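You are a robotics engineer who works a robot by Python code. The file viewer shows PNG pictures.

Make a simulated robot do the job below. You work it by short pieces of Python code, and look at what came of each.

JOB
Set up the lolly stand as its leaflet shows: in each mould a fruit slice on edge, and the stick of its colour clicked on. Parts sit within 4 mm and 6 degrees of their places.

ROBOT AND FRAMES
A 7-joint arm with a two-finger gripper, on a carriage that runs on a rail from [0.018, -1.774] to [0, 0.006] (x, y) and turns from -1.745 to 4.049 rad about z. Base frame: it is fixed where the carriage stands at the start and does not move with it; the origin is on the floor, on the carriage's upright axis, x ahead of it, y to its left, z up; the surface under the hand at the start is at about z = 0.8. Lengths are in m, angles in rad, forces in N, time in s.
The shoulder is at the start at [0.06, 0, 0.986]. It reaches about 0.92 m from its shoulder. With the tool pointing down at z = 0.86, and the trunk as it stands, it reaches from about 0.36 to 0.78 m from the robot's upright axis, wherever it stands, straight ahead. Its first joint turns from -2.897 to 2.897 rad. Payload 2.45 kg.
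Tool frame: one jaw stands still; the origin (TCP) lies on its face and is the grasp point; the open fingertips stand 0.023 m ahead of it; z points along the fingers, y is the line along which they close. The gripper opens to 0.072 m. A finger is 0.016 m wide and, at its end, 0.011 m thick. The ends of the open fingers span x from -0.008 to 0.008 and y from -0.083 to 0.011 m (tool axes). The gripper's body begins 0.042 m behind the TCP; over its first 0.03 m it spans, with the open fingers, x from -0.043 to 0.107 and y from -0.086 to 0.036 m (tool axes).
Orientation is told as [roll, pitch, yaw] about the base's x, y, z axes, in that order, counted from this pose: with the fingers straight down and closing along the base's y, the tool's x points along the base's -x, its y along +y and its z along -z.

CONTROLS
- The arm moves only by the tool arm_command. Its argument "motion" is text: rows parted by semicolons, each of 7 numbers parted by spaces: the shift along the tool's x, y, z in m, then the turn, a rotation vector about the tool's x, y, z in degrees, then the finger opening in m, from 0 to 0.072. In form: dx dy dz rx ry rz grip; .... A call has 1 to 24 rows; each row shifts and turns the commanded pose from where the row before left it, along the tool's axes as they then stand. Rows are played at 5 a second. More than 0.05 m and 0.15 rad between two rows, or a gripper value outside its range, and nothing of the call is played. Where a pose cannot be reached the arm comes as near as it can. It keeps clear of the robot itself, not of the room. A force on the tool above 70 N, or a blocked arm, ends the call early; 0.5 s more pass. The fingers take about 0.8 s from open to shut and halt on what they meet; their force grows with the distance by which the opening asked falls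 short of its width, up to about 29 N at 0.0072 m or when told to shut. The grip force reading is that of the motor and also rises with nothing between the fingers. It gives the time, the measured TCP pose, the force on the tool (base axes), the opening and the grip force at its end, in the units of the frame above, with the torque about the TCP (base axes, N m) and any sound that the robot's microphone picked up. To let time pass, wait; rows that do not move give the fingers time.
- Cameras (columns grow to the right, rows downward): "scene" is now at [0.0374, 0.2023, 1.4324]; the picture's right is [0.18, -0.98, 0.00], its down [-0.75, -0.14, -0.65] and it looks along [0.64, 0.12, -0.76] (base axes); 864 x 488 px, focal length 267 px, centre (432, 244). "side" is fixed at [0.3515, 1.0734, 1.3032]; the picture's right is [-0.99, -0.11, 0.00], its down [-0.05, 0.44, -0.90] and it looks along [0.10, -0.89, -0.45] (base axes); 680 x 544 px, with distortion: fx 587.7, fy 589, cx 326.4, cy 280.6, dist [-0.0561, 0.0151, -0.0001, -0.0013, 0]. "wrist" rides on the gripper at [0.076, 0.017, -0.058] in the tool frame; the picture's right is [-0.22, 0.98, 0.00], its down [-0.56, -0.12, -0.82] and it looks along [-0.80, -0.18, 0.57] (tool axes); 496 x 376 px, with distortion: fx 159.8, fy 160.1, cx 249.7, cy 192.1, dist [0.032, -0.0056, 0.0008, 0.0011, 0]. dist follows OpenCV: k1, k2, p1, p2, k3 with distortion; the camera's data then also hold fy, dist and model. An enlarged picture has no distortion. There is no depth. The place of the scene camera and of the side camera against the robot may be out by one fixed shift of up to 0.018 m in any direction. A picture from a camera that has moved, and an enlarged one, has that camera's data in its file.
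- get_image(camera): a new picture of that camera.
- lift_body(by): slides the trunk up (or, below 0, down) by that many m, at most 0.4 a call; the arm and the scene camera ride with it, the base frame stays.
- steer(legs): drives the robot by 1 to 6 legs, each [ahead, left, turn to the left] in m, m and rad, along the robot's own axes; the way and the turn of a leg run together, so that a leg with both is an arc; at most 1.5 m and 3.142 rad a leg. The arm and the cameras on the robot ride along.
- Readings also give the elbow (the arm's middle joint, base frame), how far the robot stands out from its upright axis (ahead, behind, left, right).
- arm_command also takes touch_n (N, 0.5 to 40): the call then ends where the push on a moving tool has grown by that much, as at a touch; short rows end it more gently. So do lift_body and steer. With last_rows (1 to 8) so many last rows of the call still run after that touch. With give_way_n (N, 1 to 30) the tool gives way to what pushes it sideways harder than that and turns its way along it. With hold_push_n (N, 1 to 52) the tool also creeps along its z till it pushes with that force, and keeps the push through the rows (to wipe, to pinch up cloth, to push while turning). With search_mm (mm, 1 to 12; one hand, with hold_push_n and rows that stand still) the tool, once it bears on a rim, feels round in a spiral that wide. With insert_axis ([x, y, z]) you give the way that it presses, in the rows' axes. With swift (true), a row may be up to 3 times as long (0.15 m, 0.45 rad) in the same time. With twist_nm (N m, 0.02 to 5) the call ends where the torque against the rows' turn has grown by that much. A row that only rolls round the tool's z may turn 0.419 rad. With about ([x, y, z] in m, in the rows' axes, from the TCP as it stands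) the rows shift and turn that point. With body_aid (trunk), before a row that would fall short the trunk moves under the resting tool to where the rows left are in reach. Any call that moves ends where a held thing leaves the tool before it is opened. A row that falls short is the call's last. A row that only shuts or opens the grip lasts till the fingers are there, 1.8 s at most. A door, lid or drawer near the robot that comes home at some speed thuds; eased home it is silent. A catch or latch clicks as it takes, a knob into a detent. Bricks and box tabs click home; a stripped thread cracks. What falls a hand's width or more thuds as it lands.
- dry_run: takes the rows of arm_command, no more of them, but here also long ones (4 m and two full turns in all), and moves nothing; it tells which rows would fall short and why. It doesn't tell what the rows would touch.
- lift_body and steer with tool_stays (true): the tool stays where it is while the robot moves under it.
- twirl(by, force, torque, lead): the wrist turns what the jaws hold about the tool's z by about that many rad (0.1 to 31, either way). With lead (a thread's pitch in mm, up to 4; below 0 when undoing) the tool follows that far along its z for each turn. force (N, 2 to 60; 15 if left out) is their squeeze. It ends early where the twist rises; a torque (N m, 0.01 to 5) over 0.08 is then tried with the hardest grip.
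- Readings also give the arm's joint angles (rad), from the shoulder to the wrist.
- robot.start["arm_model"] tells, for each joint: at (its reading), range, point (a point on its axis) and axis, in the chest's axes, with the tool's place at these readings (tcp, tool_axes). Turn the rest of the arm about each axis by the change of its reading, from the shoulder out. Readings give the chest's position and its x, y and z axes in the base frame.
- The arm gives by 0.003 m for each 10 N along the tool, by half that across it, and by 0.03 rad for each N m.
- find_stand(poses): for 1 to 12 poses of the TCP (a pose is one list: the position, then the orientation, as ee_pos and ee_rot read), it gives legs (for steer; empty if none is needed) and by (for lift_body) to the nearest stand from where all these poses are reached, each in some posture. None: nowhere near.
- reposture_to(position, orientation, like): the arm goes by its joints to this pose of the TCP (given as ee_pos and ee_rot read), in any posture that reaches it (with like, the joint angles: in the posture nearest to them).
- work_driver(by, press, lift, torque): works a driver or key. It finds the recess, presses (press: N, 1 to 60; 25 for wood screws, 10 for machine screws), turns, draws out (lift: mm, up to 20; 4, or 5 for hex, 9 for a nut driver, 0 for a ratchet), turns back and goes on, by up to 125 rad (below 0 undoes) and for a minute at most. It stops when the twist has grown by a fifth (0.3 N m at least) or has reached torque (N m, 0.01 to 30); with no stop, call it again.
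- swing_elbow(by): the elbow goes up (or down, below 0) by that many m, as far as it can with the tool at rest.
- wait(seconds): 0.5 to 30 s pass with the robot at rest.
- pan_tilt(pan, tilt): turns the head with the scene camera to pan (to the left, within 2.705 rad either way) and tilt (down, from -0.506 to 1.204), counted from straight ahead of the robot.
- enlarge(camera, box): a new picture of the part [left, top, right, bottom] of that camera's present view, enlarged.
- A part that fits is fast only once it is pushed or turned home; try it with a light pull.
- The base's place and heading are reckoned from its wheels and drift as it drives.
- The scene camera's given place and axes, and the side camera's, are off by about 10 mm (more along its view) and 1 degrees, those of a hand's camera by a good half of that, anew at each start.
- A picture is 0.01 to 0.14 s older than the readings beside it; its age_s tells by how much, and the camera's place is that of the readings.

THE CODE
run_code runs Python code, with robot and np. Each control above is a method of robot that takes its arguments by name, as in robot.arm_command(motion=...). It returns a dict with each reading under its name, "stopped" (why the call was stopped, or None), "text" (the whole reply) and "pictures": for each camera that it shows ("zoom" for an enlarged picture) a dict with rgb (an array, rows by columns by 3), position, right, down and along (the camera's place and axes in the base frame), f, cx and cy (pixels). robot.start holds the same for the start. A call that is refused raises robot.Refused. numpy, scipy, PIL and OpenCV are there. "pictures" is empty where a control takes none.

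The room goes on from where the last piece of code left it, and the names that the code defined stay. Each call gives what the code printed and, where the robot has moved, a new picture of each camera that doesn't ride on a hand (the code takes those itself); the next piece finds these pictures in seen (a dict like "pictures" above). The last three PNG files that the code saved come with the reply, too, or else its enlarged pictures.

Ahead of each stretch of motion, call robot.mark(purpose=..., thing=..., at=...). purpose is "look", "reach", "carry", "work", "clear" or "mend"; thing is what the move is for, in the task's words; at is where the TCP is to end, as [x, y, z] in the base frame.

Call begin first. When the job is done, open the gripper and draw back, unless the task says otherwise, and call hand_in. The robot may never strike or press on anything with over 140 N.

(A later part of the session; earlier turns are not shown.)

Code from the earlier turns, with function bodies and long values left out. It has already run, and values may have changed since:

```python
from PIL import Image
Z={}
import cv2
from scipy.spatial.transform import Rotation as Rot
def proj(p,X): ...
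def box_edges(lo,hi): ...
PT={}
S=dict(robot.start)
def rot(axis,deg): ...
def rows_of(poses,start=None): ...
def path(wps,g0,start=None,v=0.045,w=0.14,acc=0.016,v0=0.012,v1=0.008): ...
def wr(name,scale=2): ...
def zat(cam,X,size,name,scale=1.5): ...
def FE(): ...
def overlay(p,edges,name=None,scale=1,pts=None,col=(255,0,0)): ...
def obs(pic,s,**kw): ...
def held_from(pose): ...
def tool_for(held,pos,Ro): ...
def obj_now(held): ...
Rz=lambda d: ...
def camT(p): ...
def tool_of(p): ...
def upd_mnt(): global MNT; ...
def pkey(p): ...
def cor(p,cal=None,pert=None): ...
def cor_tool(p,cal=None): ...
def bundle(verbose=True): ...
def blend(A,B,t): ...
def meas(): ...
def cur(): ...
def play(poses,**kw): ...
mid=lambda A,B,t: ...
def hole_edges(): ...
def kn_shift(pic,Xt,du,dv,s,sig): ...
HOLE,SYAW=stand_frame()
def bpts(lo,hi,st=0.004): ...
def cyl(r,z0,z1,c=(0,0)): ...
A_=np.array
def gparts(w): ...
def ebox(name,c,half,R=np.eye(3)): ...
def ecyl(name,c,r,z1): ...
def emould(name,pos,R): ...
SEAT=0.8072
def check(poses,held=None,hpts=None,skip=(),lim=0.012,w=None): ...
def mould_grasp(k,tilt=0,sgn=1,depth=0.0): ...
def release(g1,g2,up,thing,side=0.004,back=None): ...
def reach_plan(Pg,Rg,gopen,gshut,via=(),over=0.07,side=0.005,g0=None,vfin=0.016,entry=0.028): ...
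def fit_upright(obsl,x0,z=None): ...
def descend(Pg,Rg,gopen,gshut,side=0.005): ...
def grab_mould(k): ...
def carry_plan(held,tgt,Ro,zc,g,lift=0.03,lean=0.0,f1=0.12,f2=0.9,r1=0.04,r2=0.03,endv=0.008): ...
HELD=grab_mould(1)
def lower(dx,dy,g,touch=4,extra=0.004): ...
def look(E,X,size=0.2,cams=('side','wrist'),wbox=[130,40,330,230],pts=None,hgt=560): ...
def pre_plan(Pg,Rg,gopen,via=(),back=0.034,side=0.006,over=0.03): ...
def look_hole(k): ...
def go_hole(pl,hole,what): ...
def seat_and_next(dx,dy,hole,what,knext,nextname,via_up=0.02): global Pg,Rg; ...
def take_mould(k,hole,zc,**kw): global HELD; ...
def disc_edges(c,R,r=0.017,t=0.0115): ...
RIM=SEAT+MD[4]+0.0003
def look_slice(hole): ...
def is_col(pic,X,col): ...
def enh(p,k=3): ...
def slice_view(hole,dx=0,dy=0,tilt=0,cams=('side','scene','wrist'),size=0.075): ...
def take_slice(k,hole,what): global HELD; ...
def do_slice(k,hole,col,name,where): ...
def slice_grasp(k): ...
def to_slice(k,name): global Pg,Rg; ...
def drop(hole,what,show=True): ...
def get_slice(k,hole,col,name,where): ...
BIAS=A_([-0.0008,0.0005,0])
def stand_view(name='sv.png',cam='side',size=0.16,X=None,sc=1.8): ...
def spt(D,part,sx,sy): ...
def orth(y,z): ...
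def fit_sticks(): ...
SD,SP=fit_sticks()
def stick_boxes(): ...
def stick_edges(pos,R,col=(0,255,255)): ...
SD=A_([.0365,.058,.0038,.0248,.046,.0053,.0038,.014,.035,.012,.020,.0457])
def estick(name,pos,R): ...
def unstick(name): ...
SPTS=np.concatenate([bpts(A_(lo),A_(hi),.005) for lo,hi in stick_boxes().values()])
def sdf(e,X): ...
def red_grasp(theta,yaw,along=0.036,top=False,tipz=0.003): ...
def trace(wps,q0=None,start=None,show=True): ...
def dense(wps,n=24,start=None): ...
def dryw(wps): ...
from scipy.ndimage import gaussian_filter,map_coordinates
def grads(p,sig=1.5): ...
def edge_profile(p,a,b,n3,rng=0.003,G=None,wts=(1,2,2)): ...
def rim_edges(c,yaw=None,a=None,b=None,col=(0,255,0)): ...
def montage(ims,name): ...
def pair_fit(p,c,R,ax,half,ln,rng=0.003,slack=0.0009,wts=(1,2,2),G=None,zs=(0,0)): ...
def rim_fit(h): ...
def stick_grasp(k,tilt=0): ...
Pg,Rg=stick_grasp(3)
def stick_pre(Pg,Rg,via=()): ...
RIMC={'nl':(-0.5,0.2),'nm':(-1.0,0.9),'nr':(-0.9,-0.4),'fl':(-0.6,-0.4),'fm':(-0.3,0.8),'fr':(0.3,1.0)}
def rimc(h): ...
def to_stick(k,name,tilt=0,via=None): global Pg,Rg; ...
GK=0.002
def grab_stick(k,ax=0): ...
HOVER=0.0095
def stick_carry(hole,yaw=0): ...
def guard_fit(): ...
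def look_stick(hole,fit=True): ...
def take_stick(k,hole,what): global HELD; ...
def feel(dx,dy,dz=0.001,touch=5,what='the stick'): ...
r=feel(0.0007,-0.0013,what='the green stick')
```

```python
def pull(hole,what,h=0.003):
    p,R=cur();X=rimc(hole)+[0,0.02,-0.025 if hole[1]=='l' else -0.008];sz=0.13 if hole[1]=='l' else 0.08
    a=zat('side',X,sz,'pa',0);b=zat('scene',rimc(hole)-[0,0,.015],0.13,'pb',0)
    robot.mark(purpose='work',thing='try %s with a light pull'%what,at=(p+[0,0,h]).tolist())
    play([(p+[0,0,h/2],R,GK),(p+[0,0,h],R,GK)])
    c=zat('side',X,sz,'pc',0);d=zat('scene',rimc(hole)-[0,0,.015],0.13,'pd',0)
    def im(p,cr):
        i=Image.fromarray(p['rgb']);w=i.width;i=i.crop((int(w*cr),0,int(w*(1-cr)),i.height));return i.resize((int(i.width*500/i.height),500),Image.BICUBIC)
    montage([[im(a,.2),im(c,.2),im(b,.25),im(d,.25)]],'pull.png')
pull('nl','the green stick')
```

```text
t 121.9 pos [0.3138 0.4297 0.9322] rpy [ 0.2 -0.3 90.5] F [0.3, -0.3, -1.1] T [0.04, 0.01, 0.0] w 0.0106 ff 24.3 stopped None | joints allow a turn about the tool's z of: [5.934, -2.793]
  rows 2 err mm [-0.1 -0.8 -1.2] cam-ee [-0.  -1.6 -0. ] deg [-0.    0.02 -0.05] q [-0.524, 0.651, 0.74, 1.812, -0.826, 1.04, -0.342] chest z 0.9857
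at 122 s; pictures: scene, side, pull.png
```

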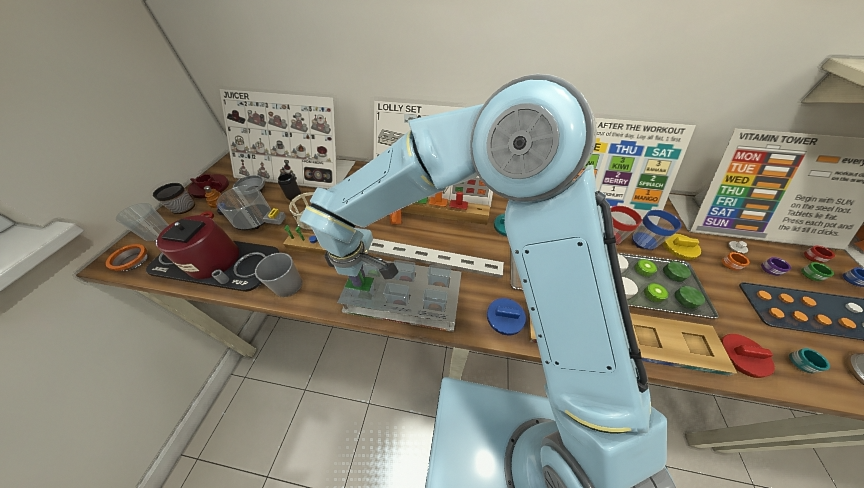

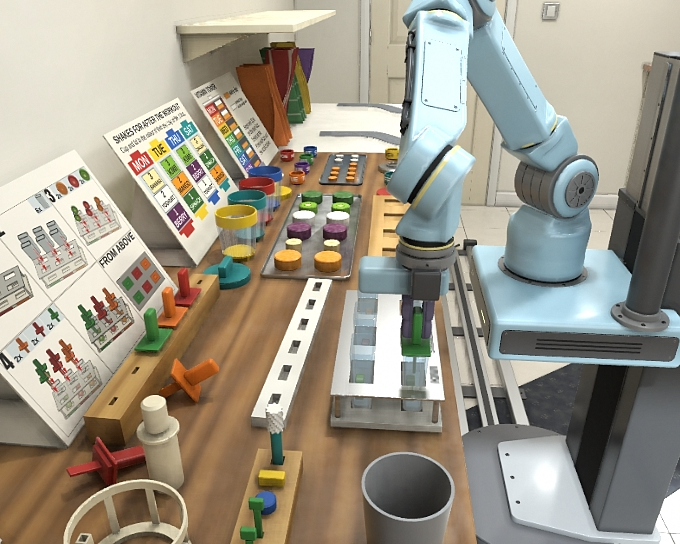

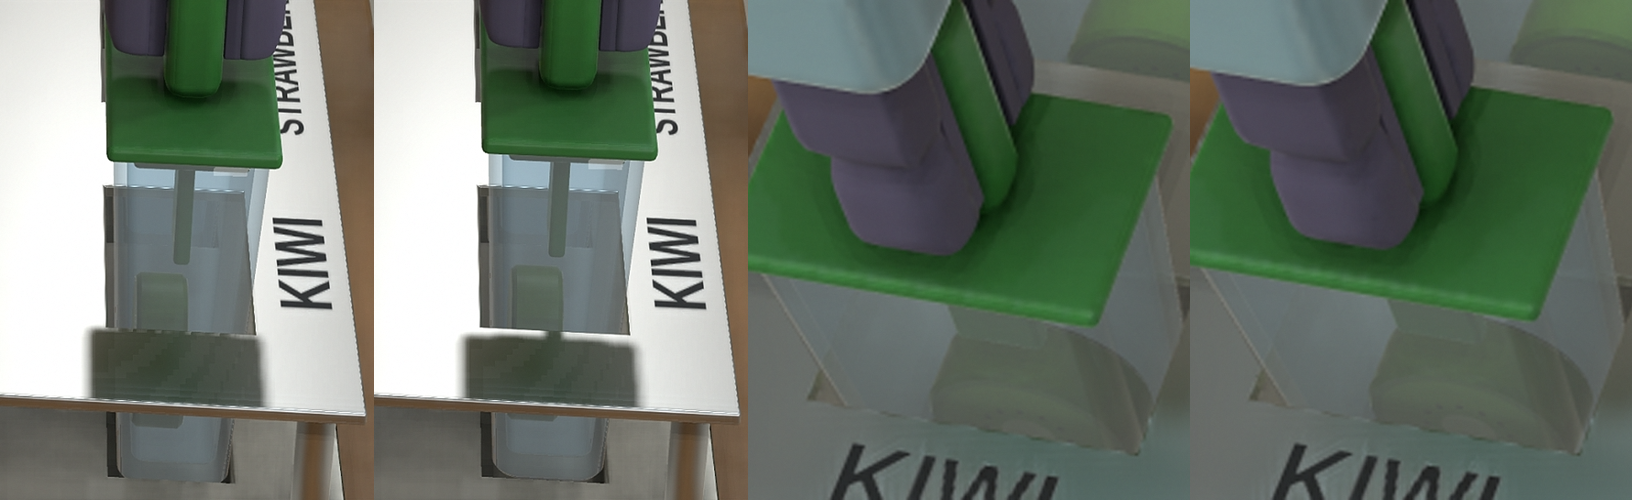

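```python
def set_back(hole,what,dx=0,dy=0,h=0.003,touch=5):
    p,R=cur()
    robot.mark(purpose='work',thing='set the mould with %s back in its pocket'%what,at=(p+[dx,dy,-h]).tolist())
    r=play([(p+[dx,dy,-0.0005],R,GK)]+[(p+[dx,dy,-d],R,GK) for d in(0.002,0.0035,0.005,0.0065)],touch_n=touch)
    print('guard above rim mm',round((obj_now(HELD)[0][2]-RIM)*1000,1))
def let_go(hole,what):
    estick('on'+hole,rimc(hole),Rz(SYAW))
    release(.016,.022,0.05,what)
set_back('nl','the green stick');let_go('nl','the green stick')
def final_view(h,dx=0,dy=0):
    c=A_([*HOLE[h][:2],SEAT+0.02])+[dx,dy,0];o=A_([*HOLE[h][:2],RIM])
    E=[(a,b,(255,255,0)) for a,b in disc_edges(c,Rz(SYAW),t=0.011)]+[(o+Rz(SYAW)@a,o+Rz(SYAW)@b,(0,255,255)) for n in('guard','handle') for a,b in box_edges(*stick_boxes()[n])];row=[]
    for cam in('side','scene','wrist'):
        zat(cam,c+[0,0,.045 if cam!='wrist' else .03],{'side':.17,'scene':.2,'wrist':.14}[cam],'v_'+cam,0);p=Z['v_'+cam];im=overlay(cor(enh(p,2)),E,None,680/p['rgb'].shape[0])
        k={'side':.25,'scene':.28,'wrist':.2}[cam];row.append(im.crop((int(im.width*k),0,int(im.width*(1-k)),im.height)))
    montage([row],'f_%s.png'%h)
final_view('nl')
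```

```text
t 123.4 pos [0.3146 0.4298 0.9312] rpy [ 0.1 -0.3 90.5] F [0.3, 0.2, -0.7] T [0.0, -0.04, 0.0] w 0.0106 ff 24.0 stopped stopped in row 5: the force on the tool changed by as much as was asked; the commanded pose now lies on the row's line, as far along as the tool got | joints allow a turn about the tool's z of: [5.934, -2.793] stopped in row 5: the force on the tool changed by as much as was asked; the commanded pose now lies on the row's line, as far along as the tool got
  rows 5 err mm [0.7 0.4 4.4] cam-ee [-0.1 -0.3 -1.1] deg [-0.02 -0.01  0.  ] q [-0.525, 0.654, 0.737, 1.812, -0.827, 1.037, -0.34] chest z 0.9857
guard above rim mm 0.5
t 125.1 pos [0.3114 0.4282 0.9819] rpy [ 0.1 -0.3 90.5] F [-0.3, 0.7, -0.7] T [0.0, 0.02, 0.03] w 0.0225 ff 0.2 stopped None | joints allow a turn about the tool's z of: [4.887, -2.793]
  rows 5 err mm [ 0.8 -0.8  0.8] cam-ee [ 0.1  0.7 -0.9] deg [-0.01 -0.02 -0.05] q [-0.501, 0.578, 0.775, 1.765, -0.787, 1.159, -0.436] chest z 0.9857
at 125 s; pictures: scene, side, f_nl.png
```

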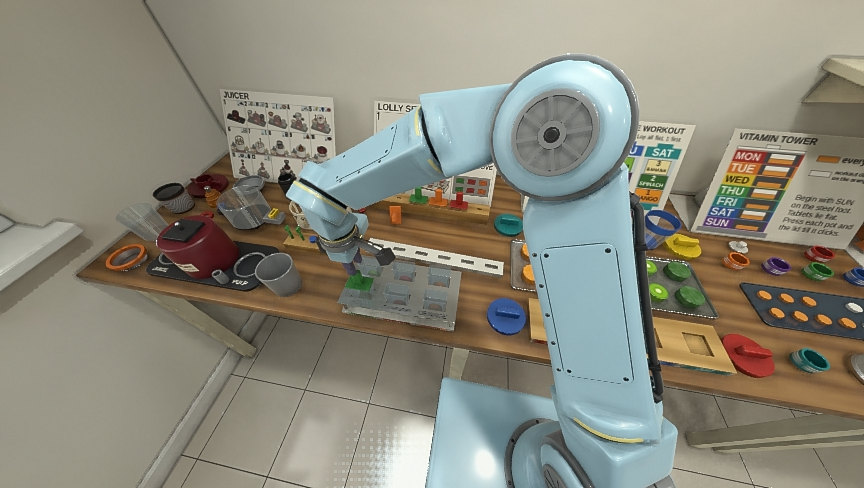

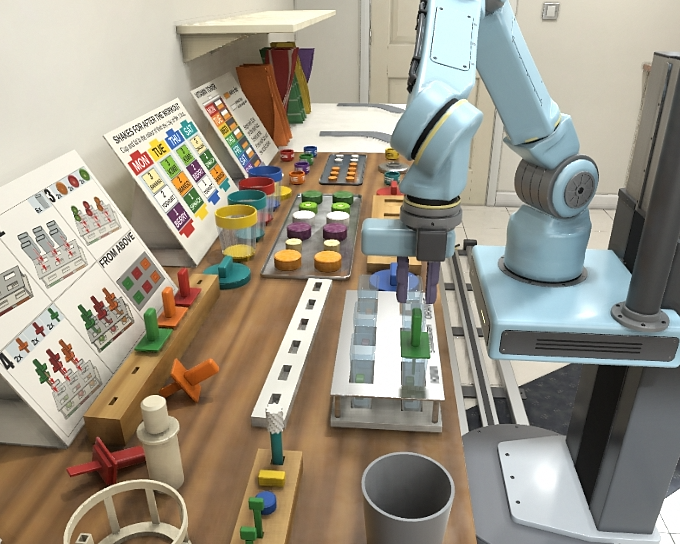

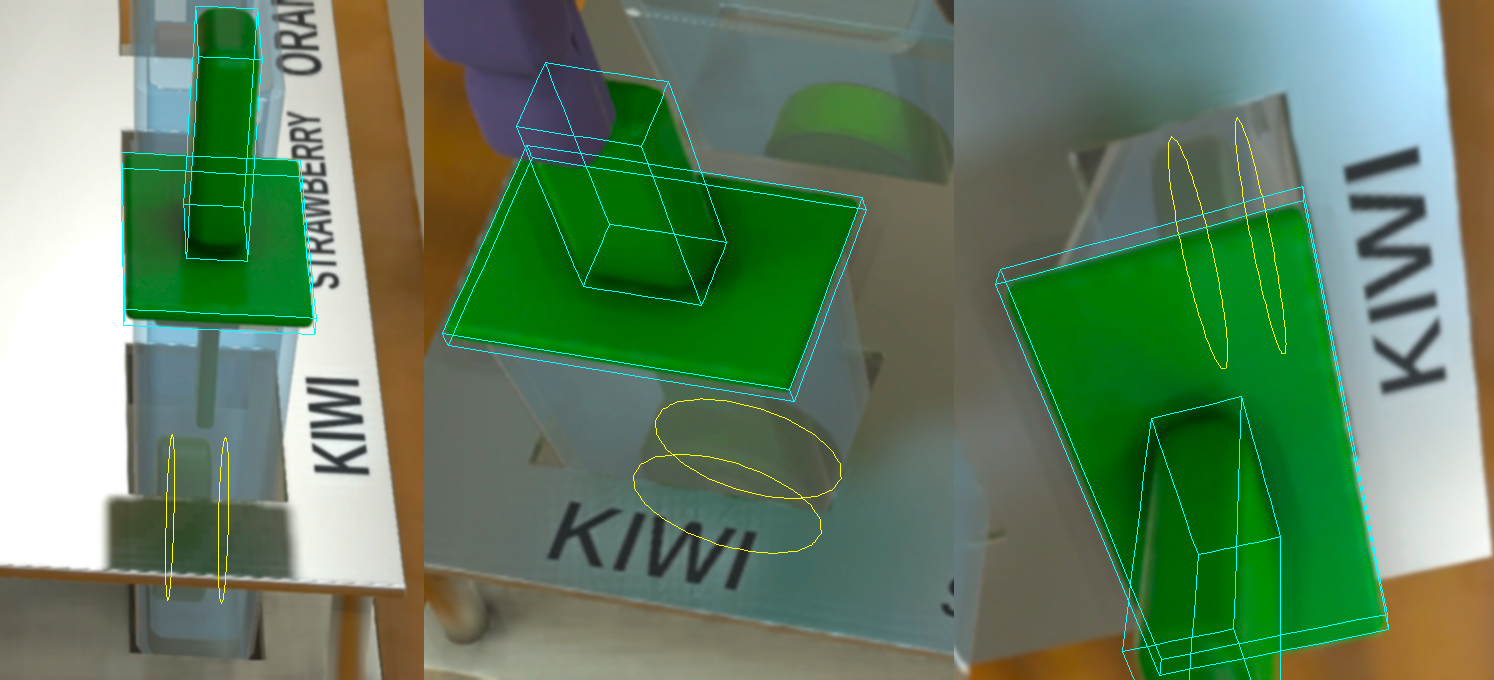

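```python
def to_stick(k,name,tilt=0):
    global Pg,Rg
    Pg,Rg=stick_grasp(k,tilt);p,R=cur();d=Pg-p;d[2]=0
    pl=stick_pre(Pg,Rg,[(p+d*0.25+[0,0,0.004],mid(R,Rg,.25),.026,0.04)]);check(pl)
    t=robot.dry_run(motion='; '.join(rows_of(pl+[(Pg,Rg,.02)])))['text'];assert 'every row is in reach' in t,t
    robot.mark(purpose='reach',thing=name,at=Pg.tolist());play(pl)
    look(stick_edges(*SP[k])+FE(),SP[k][0]+[0,0,.04],0.15,hgt=440)
to_stick(2,'a red stick')
```

```text
clearance mm: {'fixed-st2.handle': (10.9, 10)}
t 127.8 pos [0.6783 0.2442 0.9268] rpy [ 0.1  0.1 89.1] F [0.4, -0.1, 0.0] T [0.0, -0.02, -0.01] w 0.0257 ff 0.2 stopped None | joints allow a turn about the tool's z of: [5.934, -1.745]
  rows 11 err mm [ 2.1  0.6 -0.1] cam-ee [-1.   0.6  1.2] deg [-0.08  0.02 -0.1 ] q [-0.133, 0.995, 0.576, 1.021, -0.934, 1.484, -1.339] chest z 0.9859
at 128 s; pictures: scene, side, o.png
```

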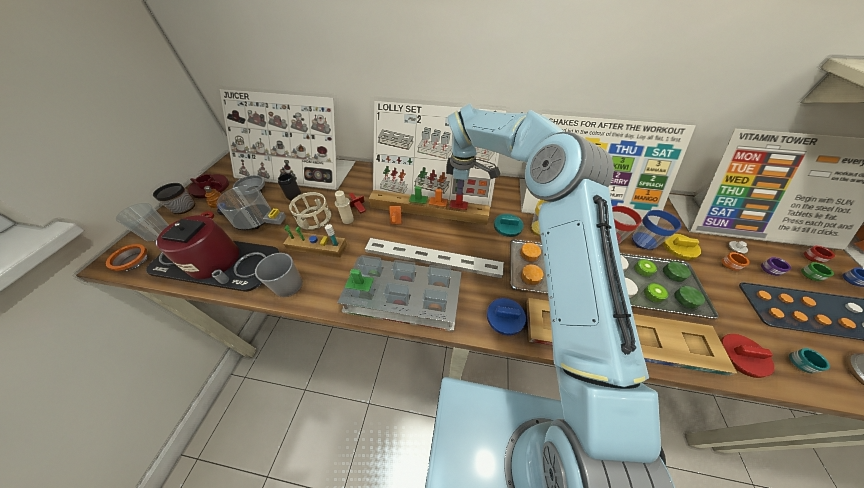

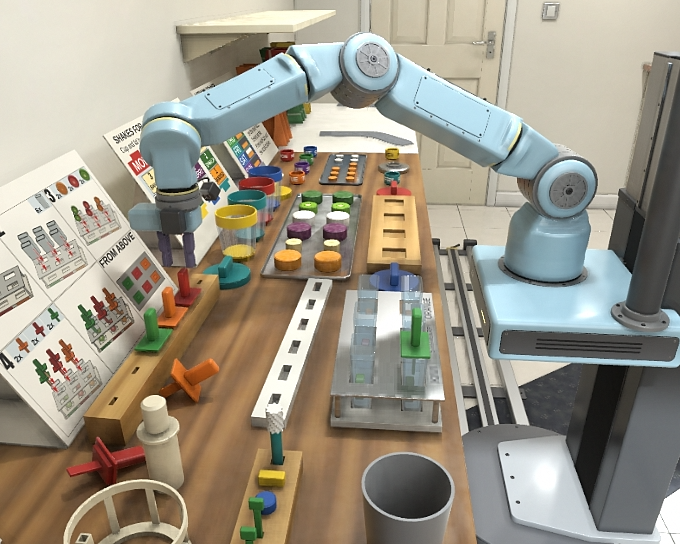

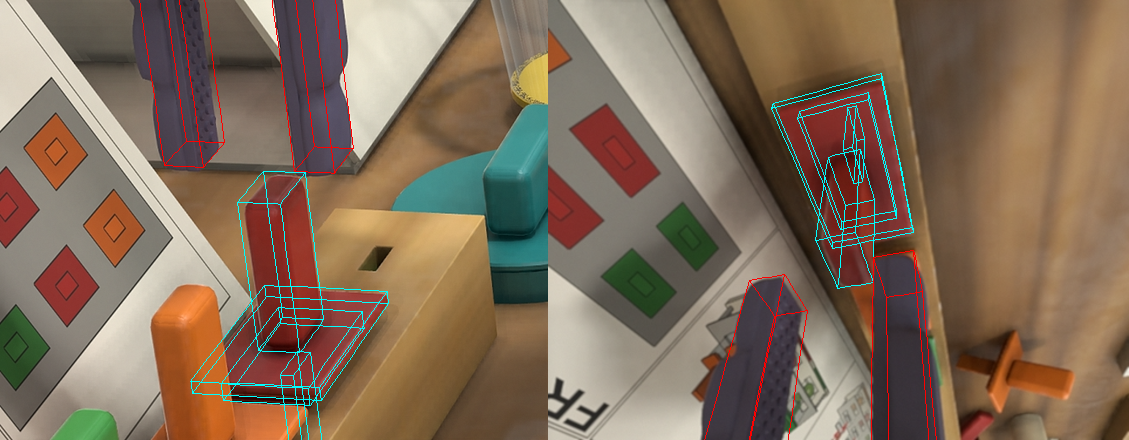

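```python
SD[0]=0.036;SD[1]=0.0578;BIAS=A_([-0.0007,-0.0002,0])
D=take_stick(2,'nm','the red stick to the near strawberry mould')
```

```text
t 129.4 pos [0.6802 0.2441 0.8843] rpy [ 0.1  0.1 89.2] F [0.5, 0.8, -0.7] T [-0.02, -0.05, -0.02] w 0.0107 ff 25.8 stopped None | joints allow a turn about the tool's z of: [5.934, -1.745]
  rows 5 err mm [-1.2  0.5  1.2] cam-ee [-0.3  0.3 -1.2] deg [-0.08  0.08  0.03] q [-0.133, 1.051, 0.567, 1.047, -0.925, 1.391, -1.293] chest z 0.9859
[ 0.0002 -0.0054  0.0374]
  clearance mm: {'held-st1.guard': (9.4, 0), 'held-nm': (5.5, 11)}
t 132.7 pos [0.3121 0.3445 0.9384] rpy [ 0.2  0.1 90.5] F [-0.7, 1.0, 0.1] T [0.03, -0.03, 0.01] w 0.0107 ff 26.0 stopped None | joints allow a turn about the tool's z of: [5.061, -2.967]
  rows 14 err mm [-2.1  0.3 -1.9] cam-ee [0.7 0.7 0. ] deg [-0.05  0.2   0.02] q [-0.339, 0.506, 0.78, 2.054, -0.742, 0.911, -0.396] chest z 0.986
guard seen off model mm [ 0.1 -0.4  0.4  0.8]
stick - rim mm [-1.7 -0.5  8.5] axes [-0.   0.1  0. ]
at 133 s; pictures: scene, side, o.png
```

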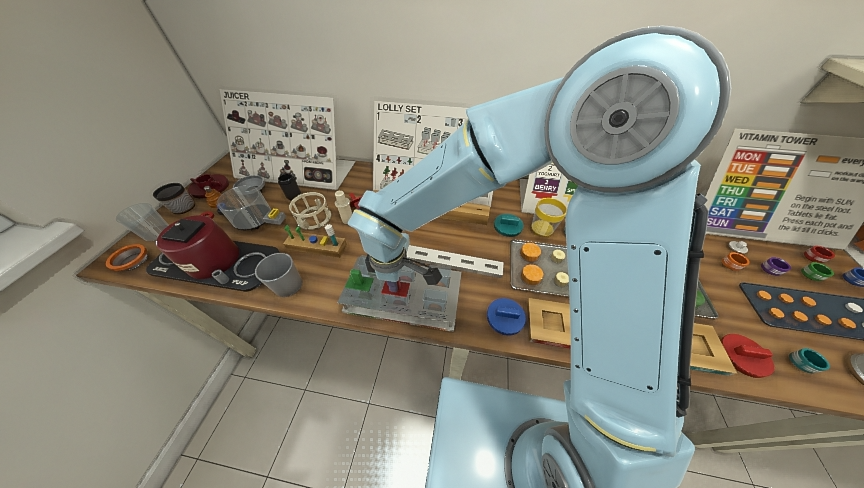

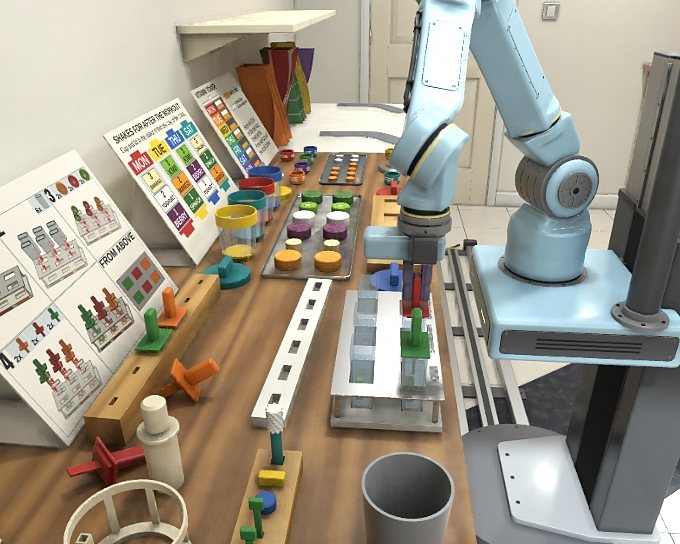

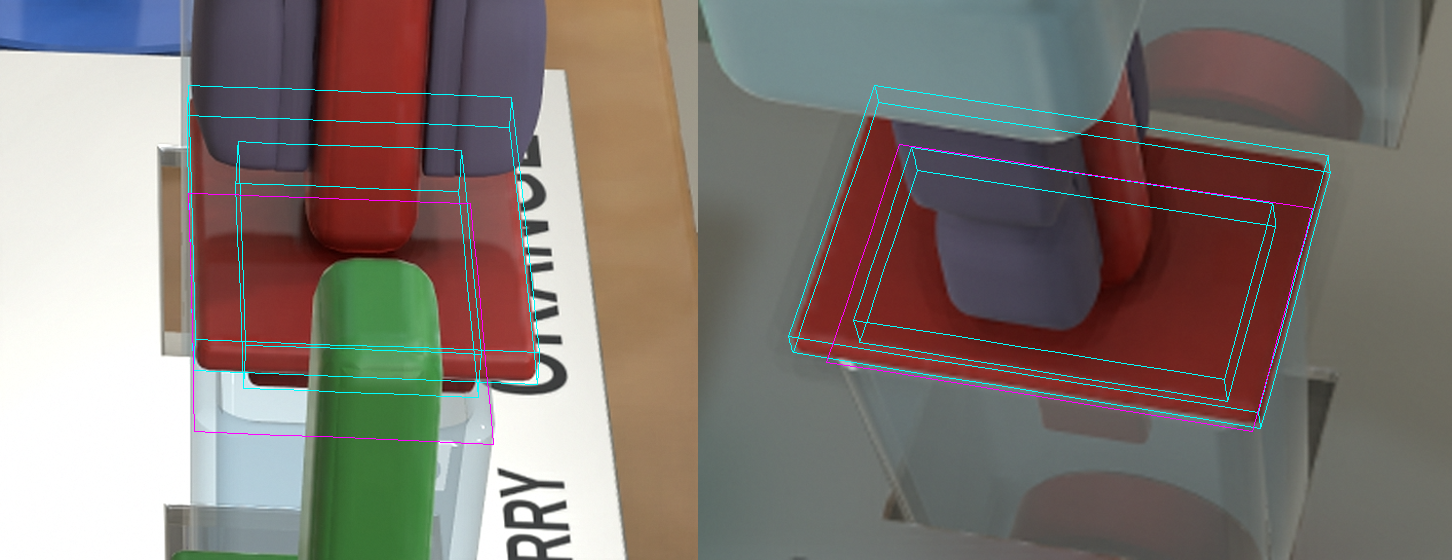

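```python
def click(hole,what,dx,dy,dz=0.0005):
    r=feel(dx,dy,dz,touch=6,what=what)
    if 'snap' in r['text'] or 'click' in r['text'].split('heard')[-1]:
        pull(hole,what)
    else:
        print('NO SNAP');look_stick(hole)
click('nm','the red stick',0.0015,0.0005)
```

```text
t 134.5 pos [0.314  0.3467 0.9315] rpy [ 0.1  0.1 90.8] F [0.2, -0.1, -1.1] T [0.05, -0.01, -0.03] w 0.0107 ff 26.0 stopped stopped in row 6: the force on the tool changed by as much as was asked; the commanded pose now lies on the row's line, as far along as the tool got | joints allow a turn about the tool's z of: [5.061, -2.967] heard: snap stopped in row 6: the force on the tool changed by as much as was asked; the commanded pose now lies on the row's line, as far along as the tool got
  rows 6 err mm [-0.8  0.6  4.1] cam-ee [ 0.2 -1.7 -0.1] deg [-0.07  0.01  0.1 ] q [-0.349, 0.52, 0.766, 2.056, -0.754, 0.894, -0.382] chest z 0.9859
guard above rim mm 1.1
t 135.1 pos [0.3141 0.3454 0.9343] rpy [ 0.2  0.1 90.8] F [-0.3, 0.3, -0.8] T [-0.01, -0.01, -0.03] w 0.0107 ff 25.6 stopped None | joints allow a turn about the tool's z of: [5.061, -2.967]
  rows 2 err mm [ 0.2 -1.  -0.5] cam-ee [ 0.5 -1.2 -0.7] deg [ 0.07  0.07 -0.03] q [-0.346, 0.517, 0.771, 2.054, -0.749, 0.901, -0.389] chest z 0.9859
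at 135 s; pictures: scene, side, pull.png
```

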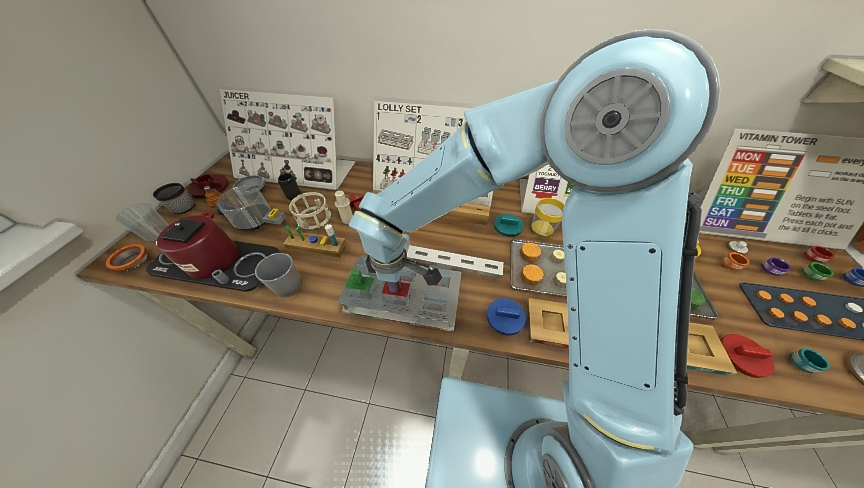

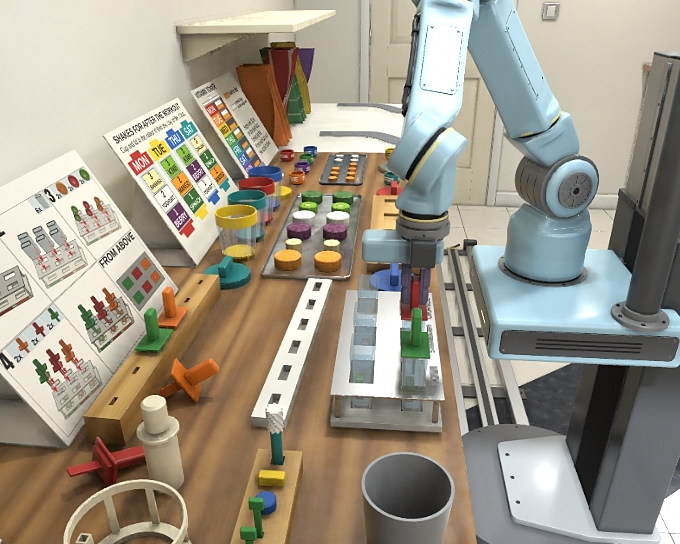

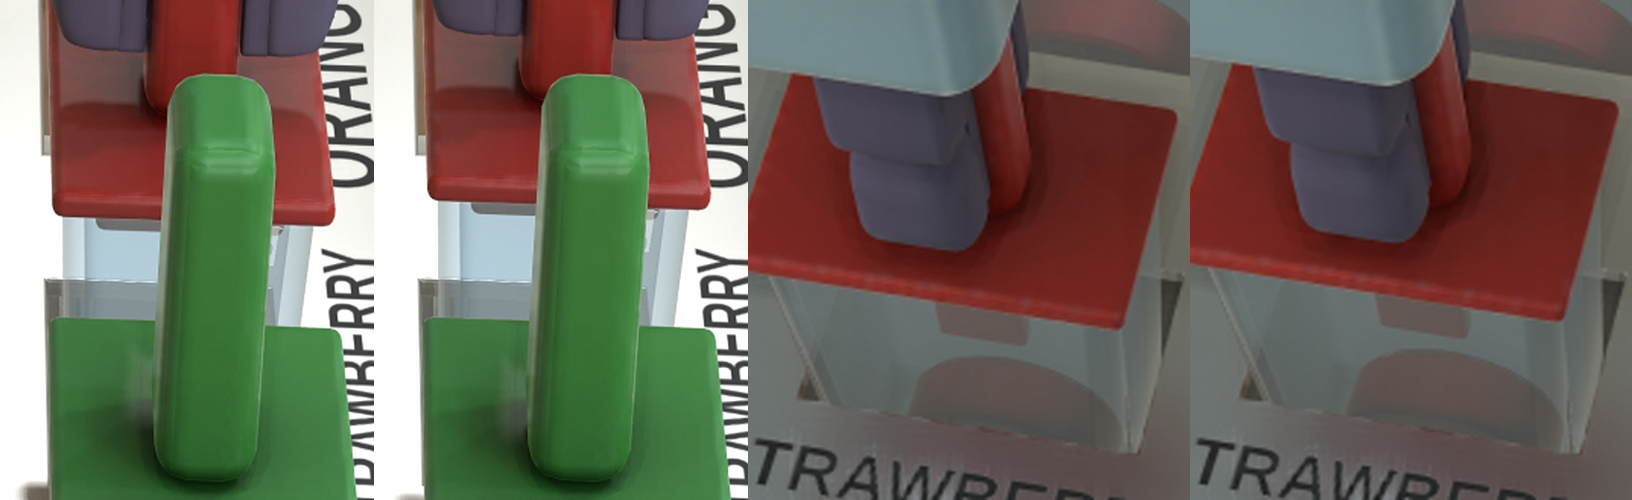

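```python
o,R=guard_fit();print('guard - hole',((o-HOLE['nm'])*1000).round(1),'above rim',(o[2]-RIM)*1000)
lift=0.0025
def slice_probe(h,c,name='o.png',cams=('scene','wrist'),size=0.085):
    E=[(a,b,(255,255,0)) for a,b in disc_edges(c,Rz(SYAW),t=0.011)]+[(PT[h+str(i)],PT[h+str((i+1)%4)],(0,255,0)) for i in range(4)];row=[]
    for cam in cams:
        zat(cam,c+[0,0,.012],size*{'side':.9,'scene':1.25,'wrist':1}[cam],'v_'+cam,0);p=Z['v_'+cam];im=overlay(cor(enh(p,3)),E,None,560/p['rgb'].shape[0])
        row.append(im.crop((int(im.width*.12),0,int(im.width*.88),im.height)))
    montage([row],name)
slice_probe('nm',A_([o[0]-0.0036,o[1],SEAT+0.02+lift]))
```

```text
guard seen off model mm [ 1.2 -0.5  0.5  0.8]
guard - hole [-0.8  0.9 44.7] above rim 3.334129810319997
at 135 s; pictures: o.png
```

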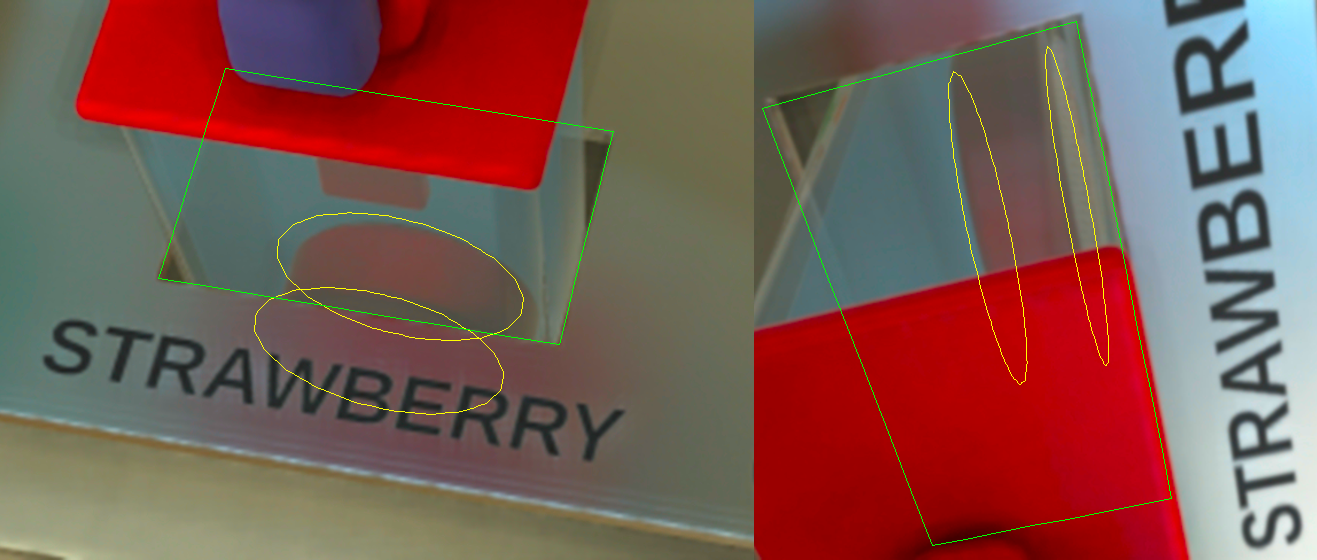

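```python
set_back('nm','the red stick',dx=0.0018,dy=0.0)
o,R=guard_fit();print('guard - hole',((o-HOLE['nm'])*1000).round(1))
def arc_fit(h,c0,col,z=None):
    """fit the slice's upper outline in the scene picture"""
    p=zat('scene',c0+[0,0,.012],0.09,'v_arc',0);c=cor(p);lab=cv2.cvtColor(cv2.GaussianBlur(p['rgb'],(0,0),1.5),cv2.COLOR_RGB2LAB).astype(float)
    f={'red':lab[...,1],'orange':lab[...,1]+lab[...,2],'green':lab[...,2]-lab[...,1]}[col]
    ang=np.radians(np.arange(0,360,4));P=A_([[s*(0.0056-e),(0.016+e)*np.cos(a),(0.016+e)*np.sin(a)] for a in ang for s in(-1,1) for e in(0,0.001)])@Rz(SYAW).T
    hq=proj(c,A_([PT[h+'2'],PT[h+'3']]));gq=proj(c,A_([HOLE[h][0]-0.018,HOLE[h][1],RIM])+A_([[0,-.03,0],[0,.03,0]]))
    line=lambda L,u:L[0,1]+(u-L[0,0])*(L[1,1]-L[0,1])/(L[1,0]-L[0,0])
    best=[]
    for dx in np.arange(-.004,.00401,.0002):
        for dy in np.arange(-.004,.00401,.0002):
            q=proj(c,c0+[dx,dy,0]+P).astype(np.float32);hull=cv2.convexHull(q)[:,0];m=(hull+np.roll(hull,-1,0))/2;t=np.roll(hull,-1,0)-hull;L=np.linalg.norm(t,axis=1);n=np.stack([t[:,1],-t[:,0]],1)/L[:,None]
            n*=np.sign(((m-q.mean(0))*n).sum(1))[:,None];k=(m[:,1]<line(hq,m[:,0])-6)&(m[:,1]>line(gq,m[:,0])+6)
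            v=lambda X:map_coordinates(f,(X-0.5)[:,::-1].T,order=1)
            if k.sum()>5: best.append((((v(m-4*n)-v(m+4*n))*np.minimum(L,12))[k].sum(),dx,dy))
    _,dx,dy=max(best);return c0+[dx,dy,0]
c=arc_fit('nm',A_([o[0]-0.003,o[1]-0.001,SEAT+0.0205]),'red');print('slice - hole',((c-HOLE['nm'])*1000).round(1),'slice - guard',((c-o)*1000).round(1))
slice_probe('nm',c)
```

```text
t 136.4 pos [0.3164 0.3452 0.9309] rpy [ 0.2  0.1 90.8] F [-0.1, 0.8, 0.7] T [-0.01, -0.01, 0.03] w 0.0107 ff 26.0 stopped stopped in row 4: the force on the tool changed by as much as was asked; the commanded pose now lies on the row's line, as far along as the tool got | joints allow a turn about the tool's z of: [5.061, -2.967] stopped in row 4: the force on the tool changed by as much as was asked; the commanded pose now lies on the row's line, as far along as the tool got
  rows 5 err mm [ 0.5 -0.3  3.7] cam-ee [ 0.2 -0.4  0.9] deg [-0.02  0.05  0.04] q [-0.346, 0.522, 0.766, 2.053, -0.752, 0.895, -0.387] chest z 0.9859
guard above rim mm 0.5
guard seen off model mm [ 1.  -0.4  0.6  0.8]
guard - hole [ 1.2  0.7 41.8]
slice - hole [ -3.2  -1.9 -24.4] slice - guard [ -4.4  -2.6 -66.3]
at 136 s; pictures: scene, side, o.png
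```

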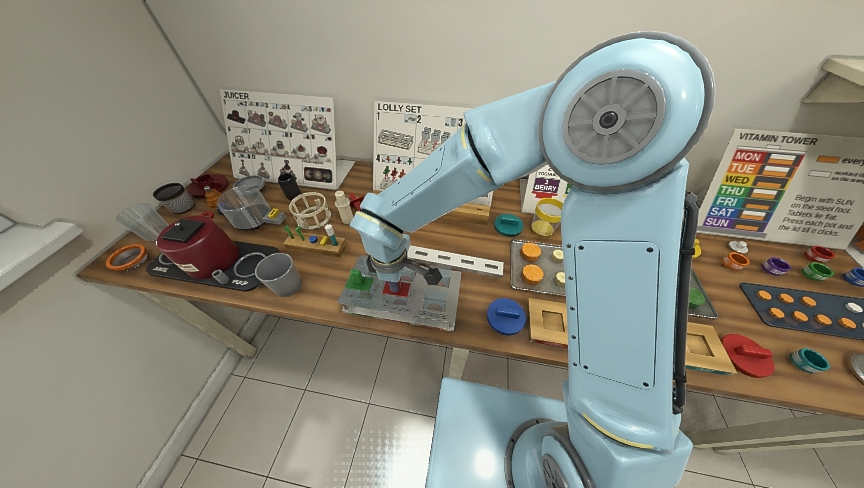

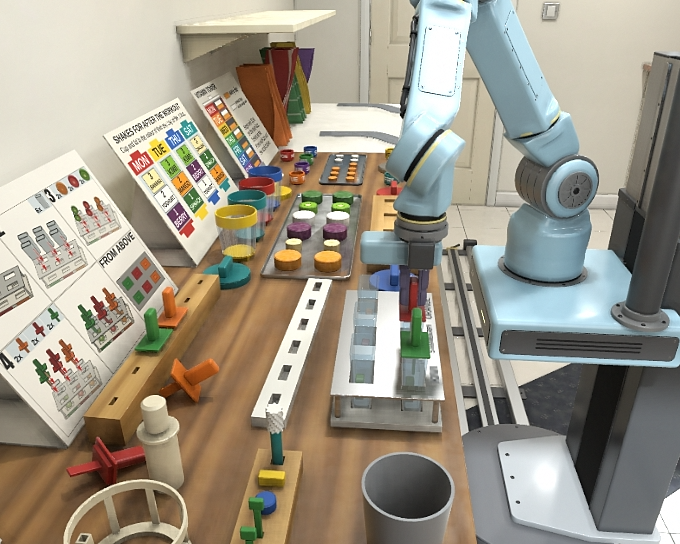

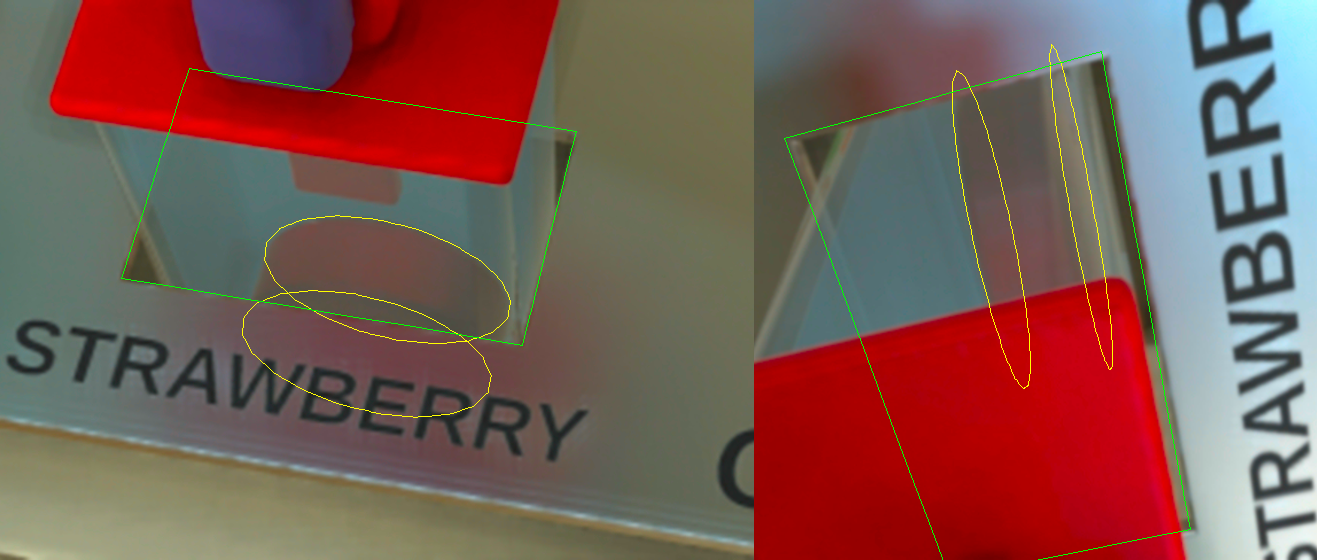

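```python
def rock_rows(p,R,Q,deg,hold=0):
    Rr=rot([1,0,0],-deg);a=(Q+Rr@(p-Q),Rr@R,GK)
    return [a]*(1+hold)+[(p,R,GK)]
def slice_rel(h,col,guess,lift=0.0):
    o,R=guard_fit();c=arc_fit(h,A_([o[0]+guess[0],o[1]+guess[1],SEAT+0.0205+lift]),col)
    print('guard - hole',((o-HOLE[h])*1000).round(1),'slice - hole',((c-HOLE[h])*1000).round(1),'slice - guard',((c-o)*1000).round(1));slice_probe(h,c);return o,c
p,R=cur();o,_=obj_now(HELD)
p1=p+[-0.0005,-0.0007,0.0028];Q=o+(p1-p)+[0,0,-0.066]
robot.mark(purpose='mend',thing='roll the strawberry slice to the middle of its mould',at=p1.tolist())
play([((p+p1)/2,R,GK),(p1,R,GK)]+rock_rows(p1,R,Q,1.5))
o,c=slice_rel('nm','red',(-0.003,0),0.0023)
```

```text
t 137.6 pos [0.3155 0.3437 0.9348] rpy [ 0.2  0.  90.6] F [0.5, -0.1, -0.6] T [-0.01, 0.03, 0.0] w 0.0107 ff 25.3 stopped None | joints allow a turn about the tool's z of: [5.061, -2.793]
  rows 4 err mm [-0.2 -0.9  1.8] cam-ee [ 0.6 -0.6  2.3] deg [ 0.11 -0.03 -0.13] q [-0.339, 0.513, 0.771, 2.054, -0.745, 0.901, -0.398] chest z 0.986
guard seen off model mm [ 1.2 -0.7  0.6  0.9]
guard - hole [ 0.8 -0.7 45.5] slice - hole [ -2.8  -3.1 -22.1] slice - guard [ -3.6  -2.4 -67.7]
at 138 s; pictures: scene, side, o.png
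```

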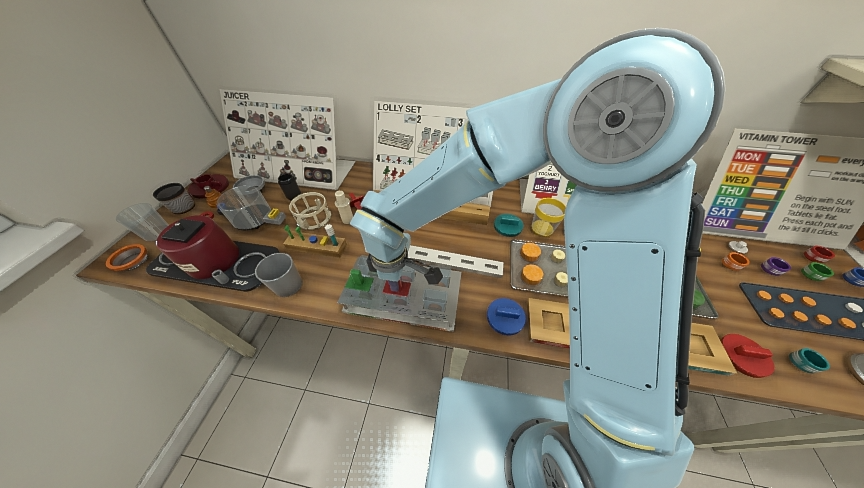

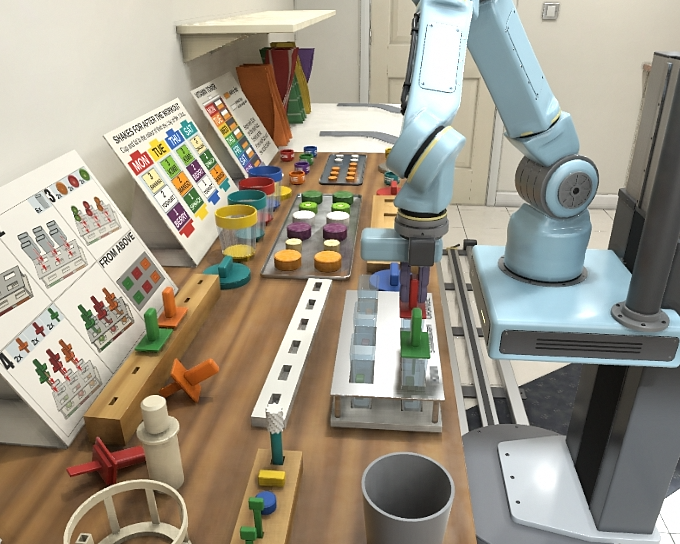

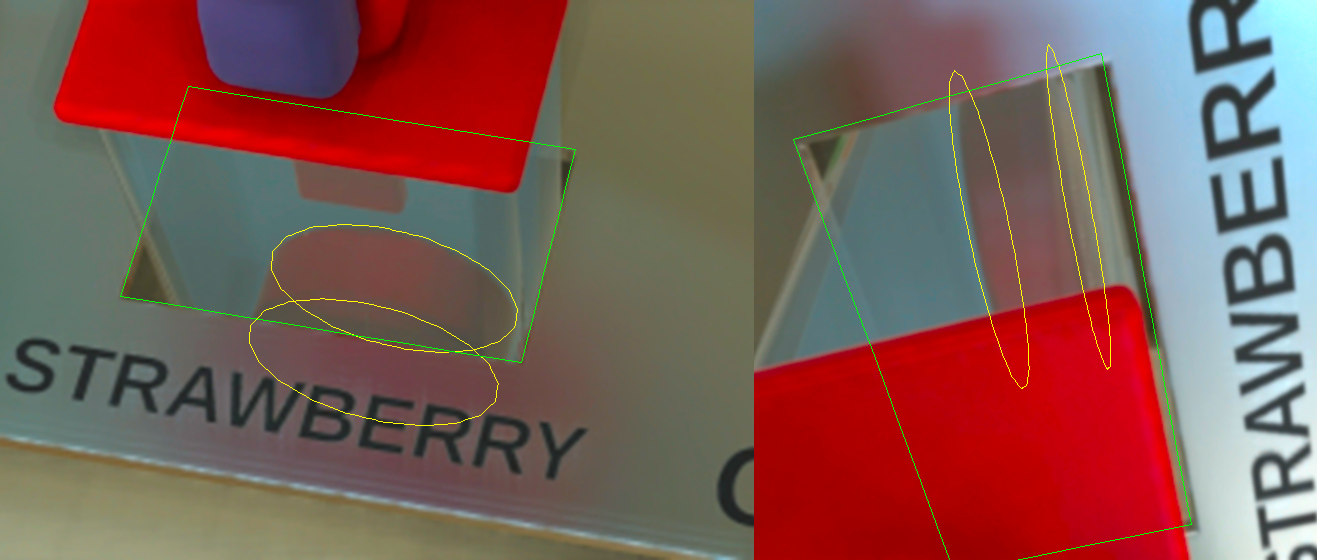

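```python
p,R=cur();o,_=obj_now(HELD);Q=o+[0,0,-0.069]
robot.mark(purpose='mend',thing='roll the strawberry slice to the middle of its mould',at=p.tolist())
play(rock_rows(p,R,Q,4.2))
o,c=slice_rel('nm','red',(-0.003,0),0.003)
```

```text
t 138.5 pos [0.3169 0.3436 0.9342] rpy [ 0.1 -0.1 90.6] F [-0.3, 0.3, -0.6] T [-0.02, 0.06, -0.02] w 0.0107 ff 26.1 stopped None | joints allow a turn about the tool's z of: [5.061, -2.793]
  rows 2 err mm [ 1.3  0.2 -0.1] cam-ee [0.5 0.9 1.6] deg [ 0.19 -0.12 -0.05] q [-0.34, 0.513, 0.77, 2.053, -0.745, 0.897, -0.398] chest z 0.9859
guard seen off model mm [1.2 0.1 0.6 0.9]
guard - hole [ 1.5  0.3 45.5] slice - hole [ -2.7  -1.7 -21.4] slice - guard [ -4.2  -2.  -67. ]
at 138 s; pictures: scene, side, o.png
```

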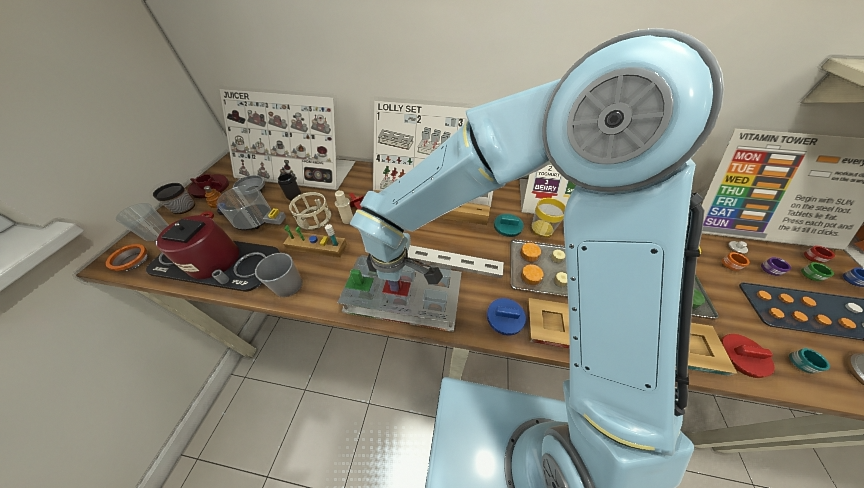

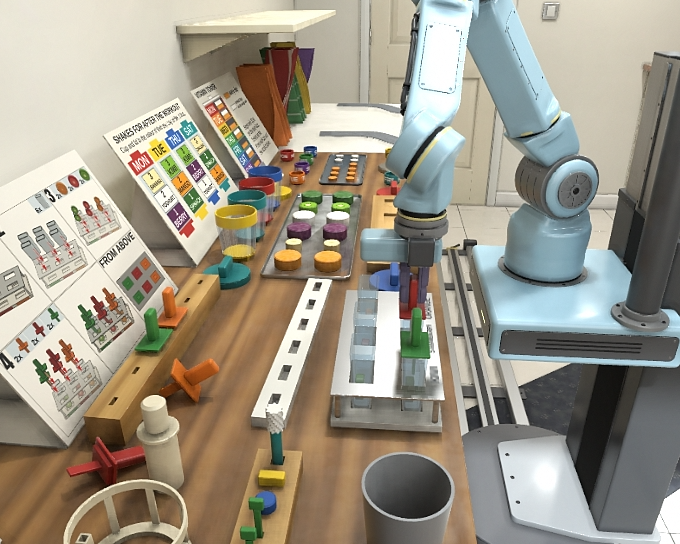

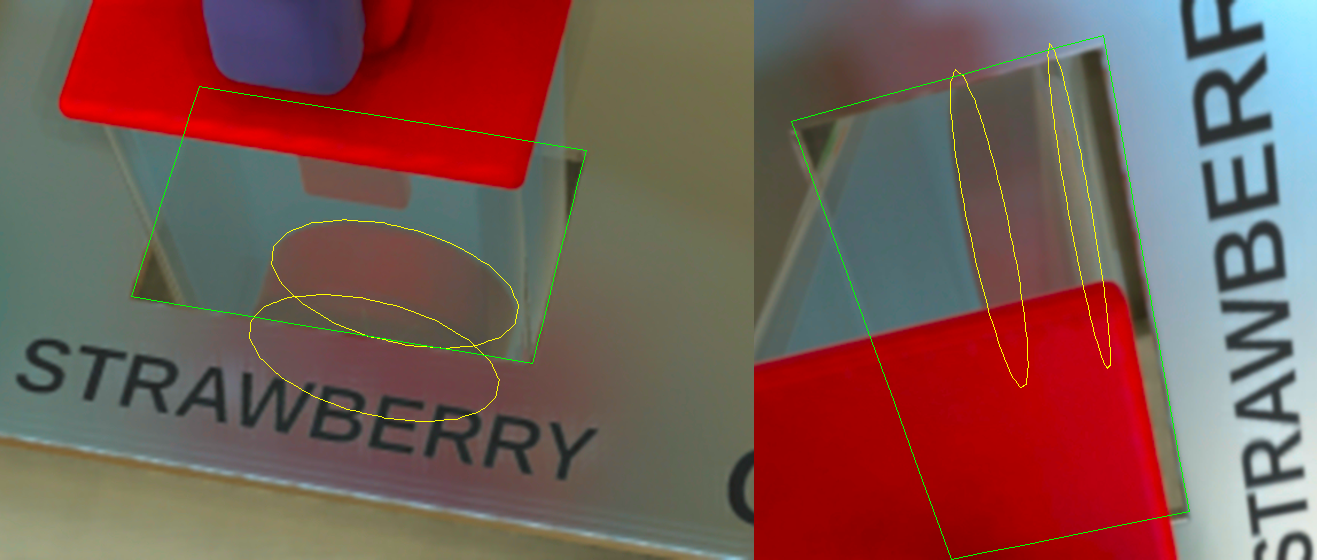

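```python
p,R=cur();o,_=obj_now(HELD);p1=p+[-0.0004,-0.0004,0];Q=o+(p1-p)+[0,0,-0.069]
robot.mark(purpose='mend',thing='roll the strawberry slice to the middle of its mould',at=p1.tolist())
play(rock_rows(p1,R,Q,4.3,hold=1))
o,c=slice_rel('nm','red',(-0.003,0),0.003)
```

```text
t 139.6 pos [0.3153 0.3452 0.9341] rpy [-0.2  0.3 90.6] F [-0.4, 0.4, -0.6] T [0.0, -0.01, 0.02] w 0.0107 ff 26.5 stopped None | joints allow a turn about the tool's z of: [5.061, -2.793]
  rows 3 err mm [-0.4  0.6 -0.4] cam-ee [ 0.9 -2.2  1. ] deg [-0.24 -0.39  0.04] q [-0.349, 0.51, 0.763, 2.056, -0.749, 0.897, -0.391] chest z 0.9859
guard seen off model mm [ 0.9 -0.   0.5  0.8]
guard - hole [ 0.8 -0.1 45.3] slice - hole [ -3.4  -2.1 -21.4] slice - guard [ -4.2  -2.  -66.8]
at 140 s; pictures: scene, side, o.png
```

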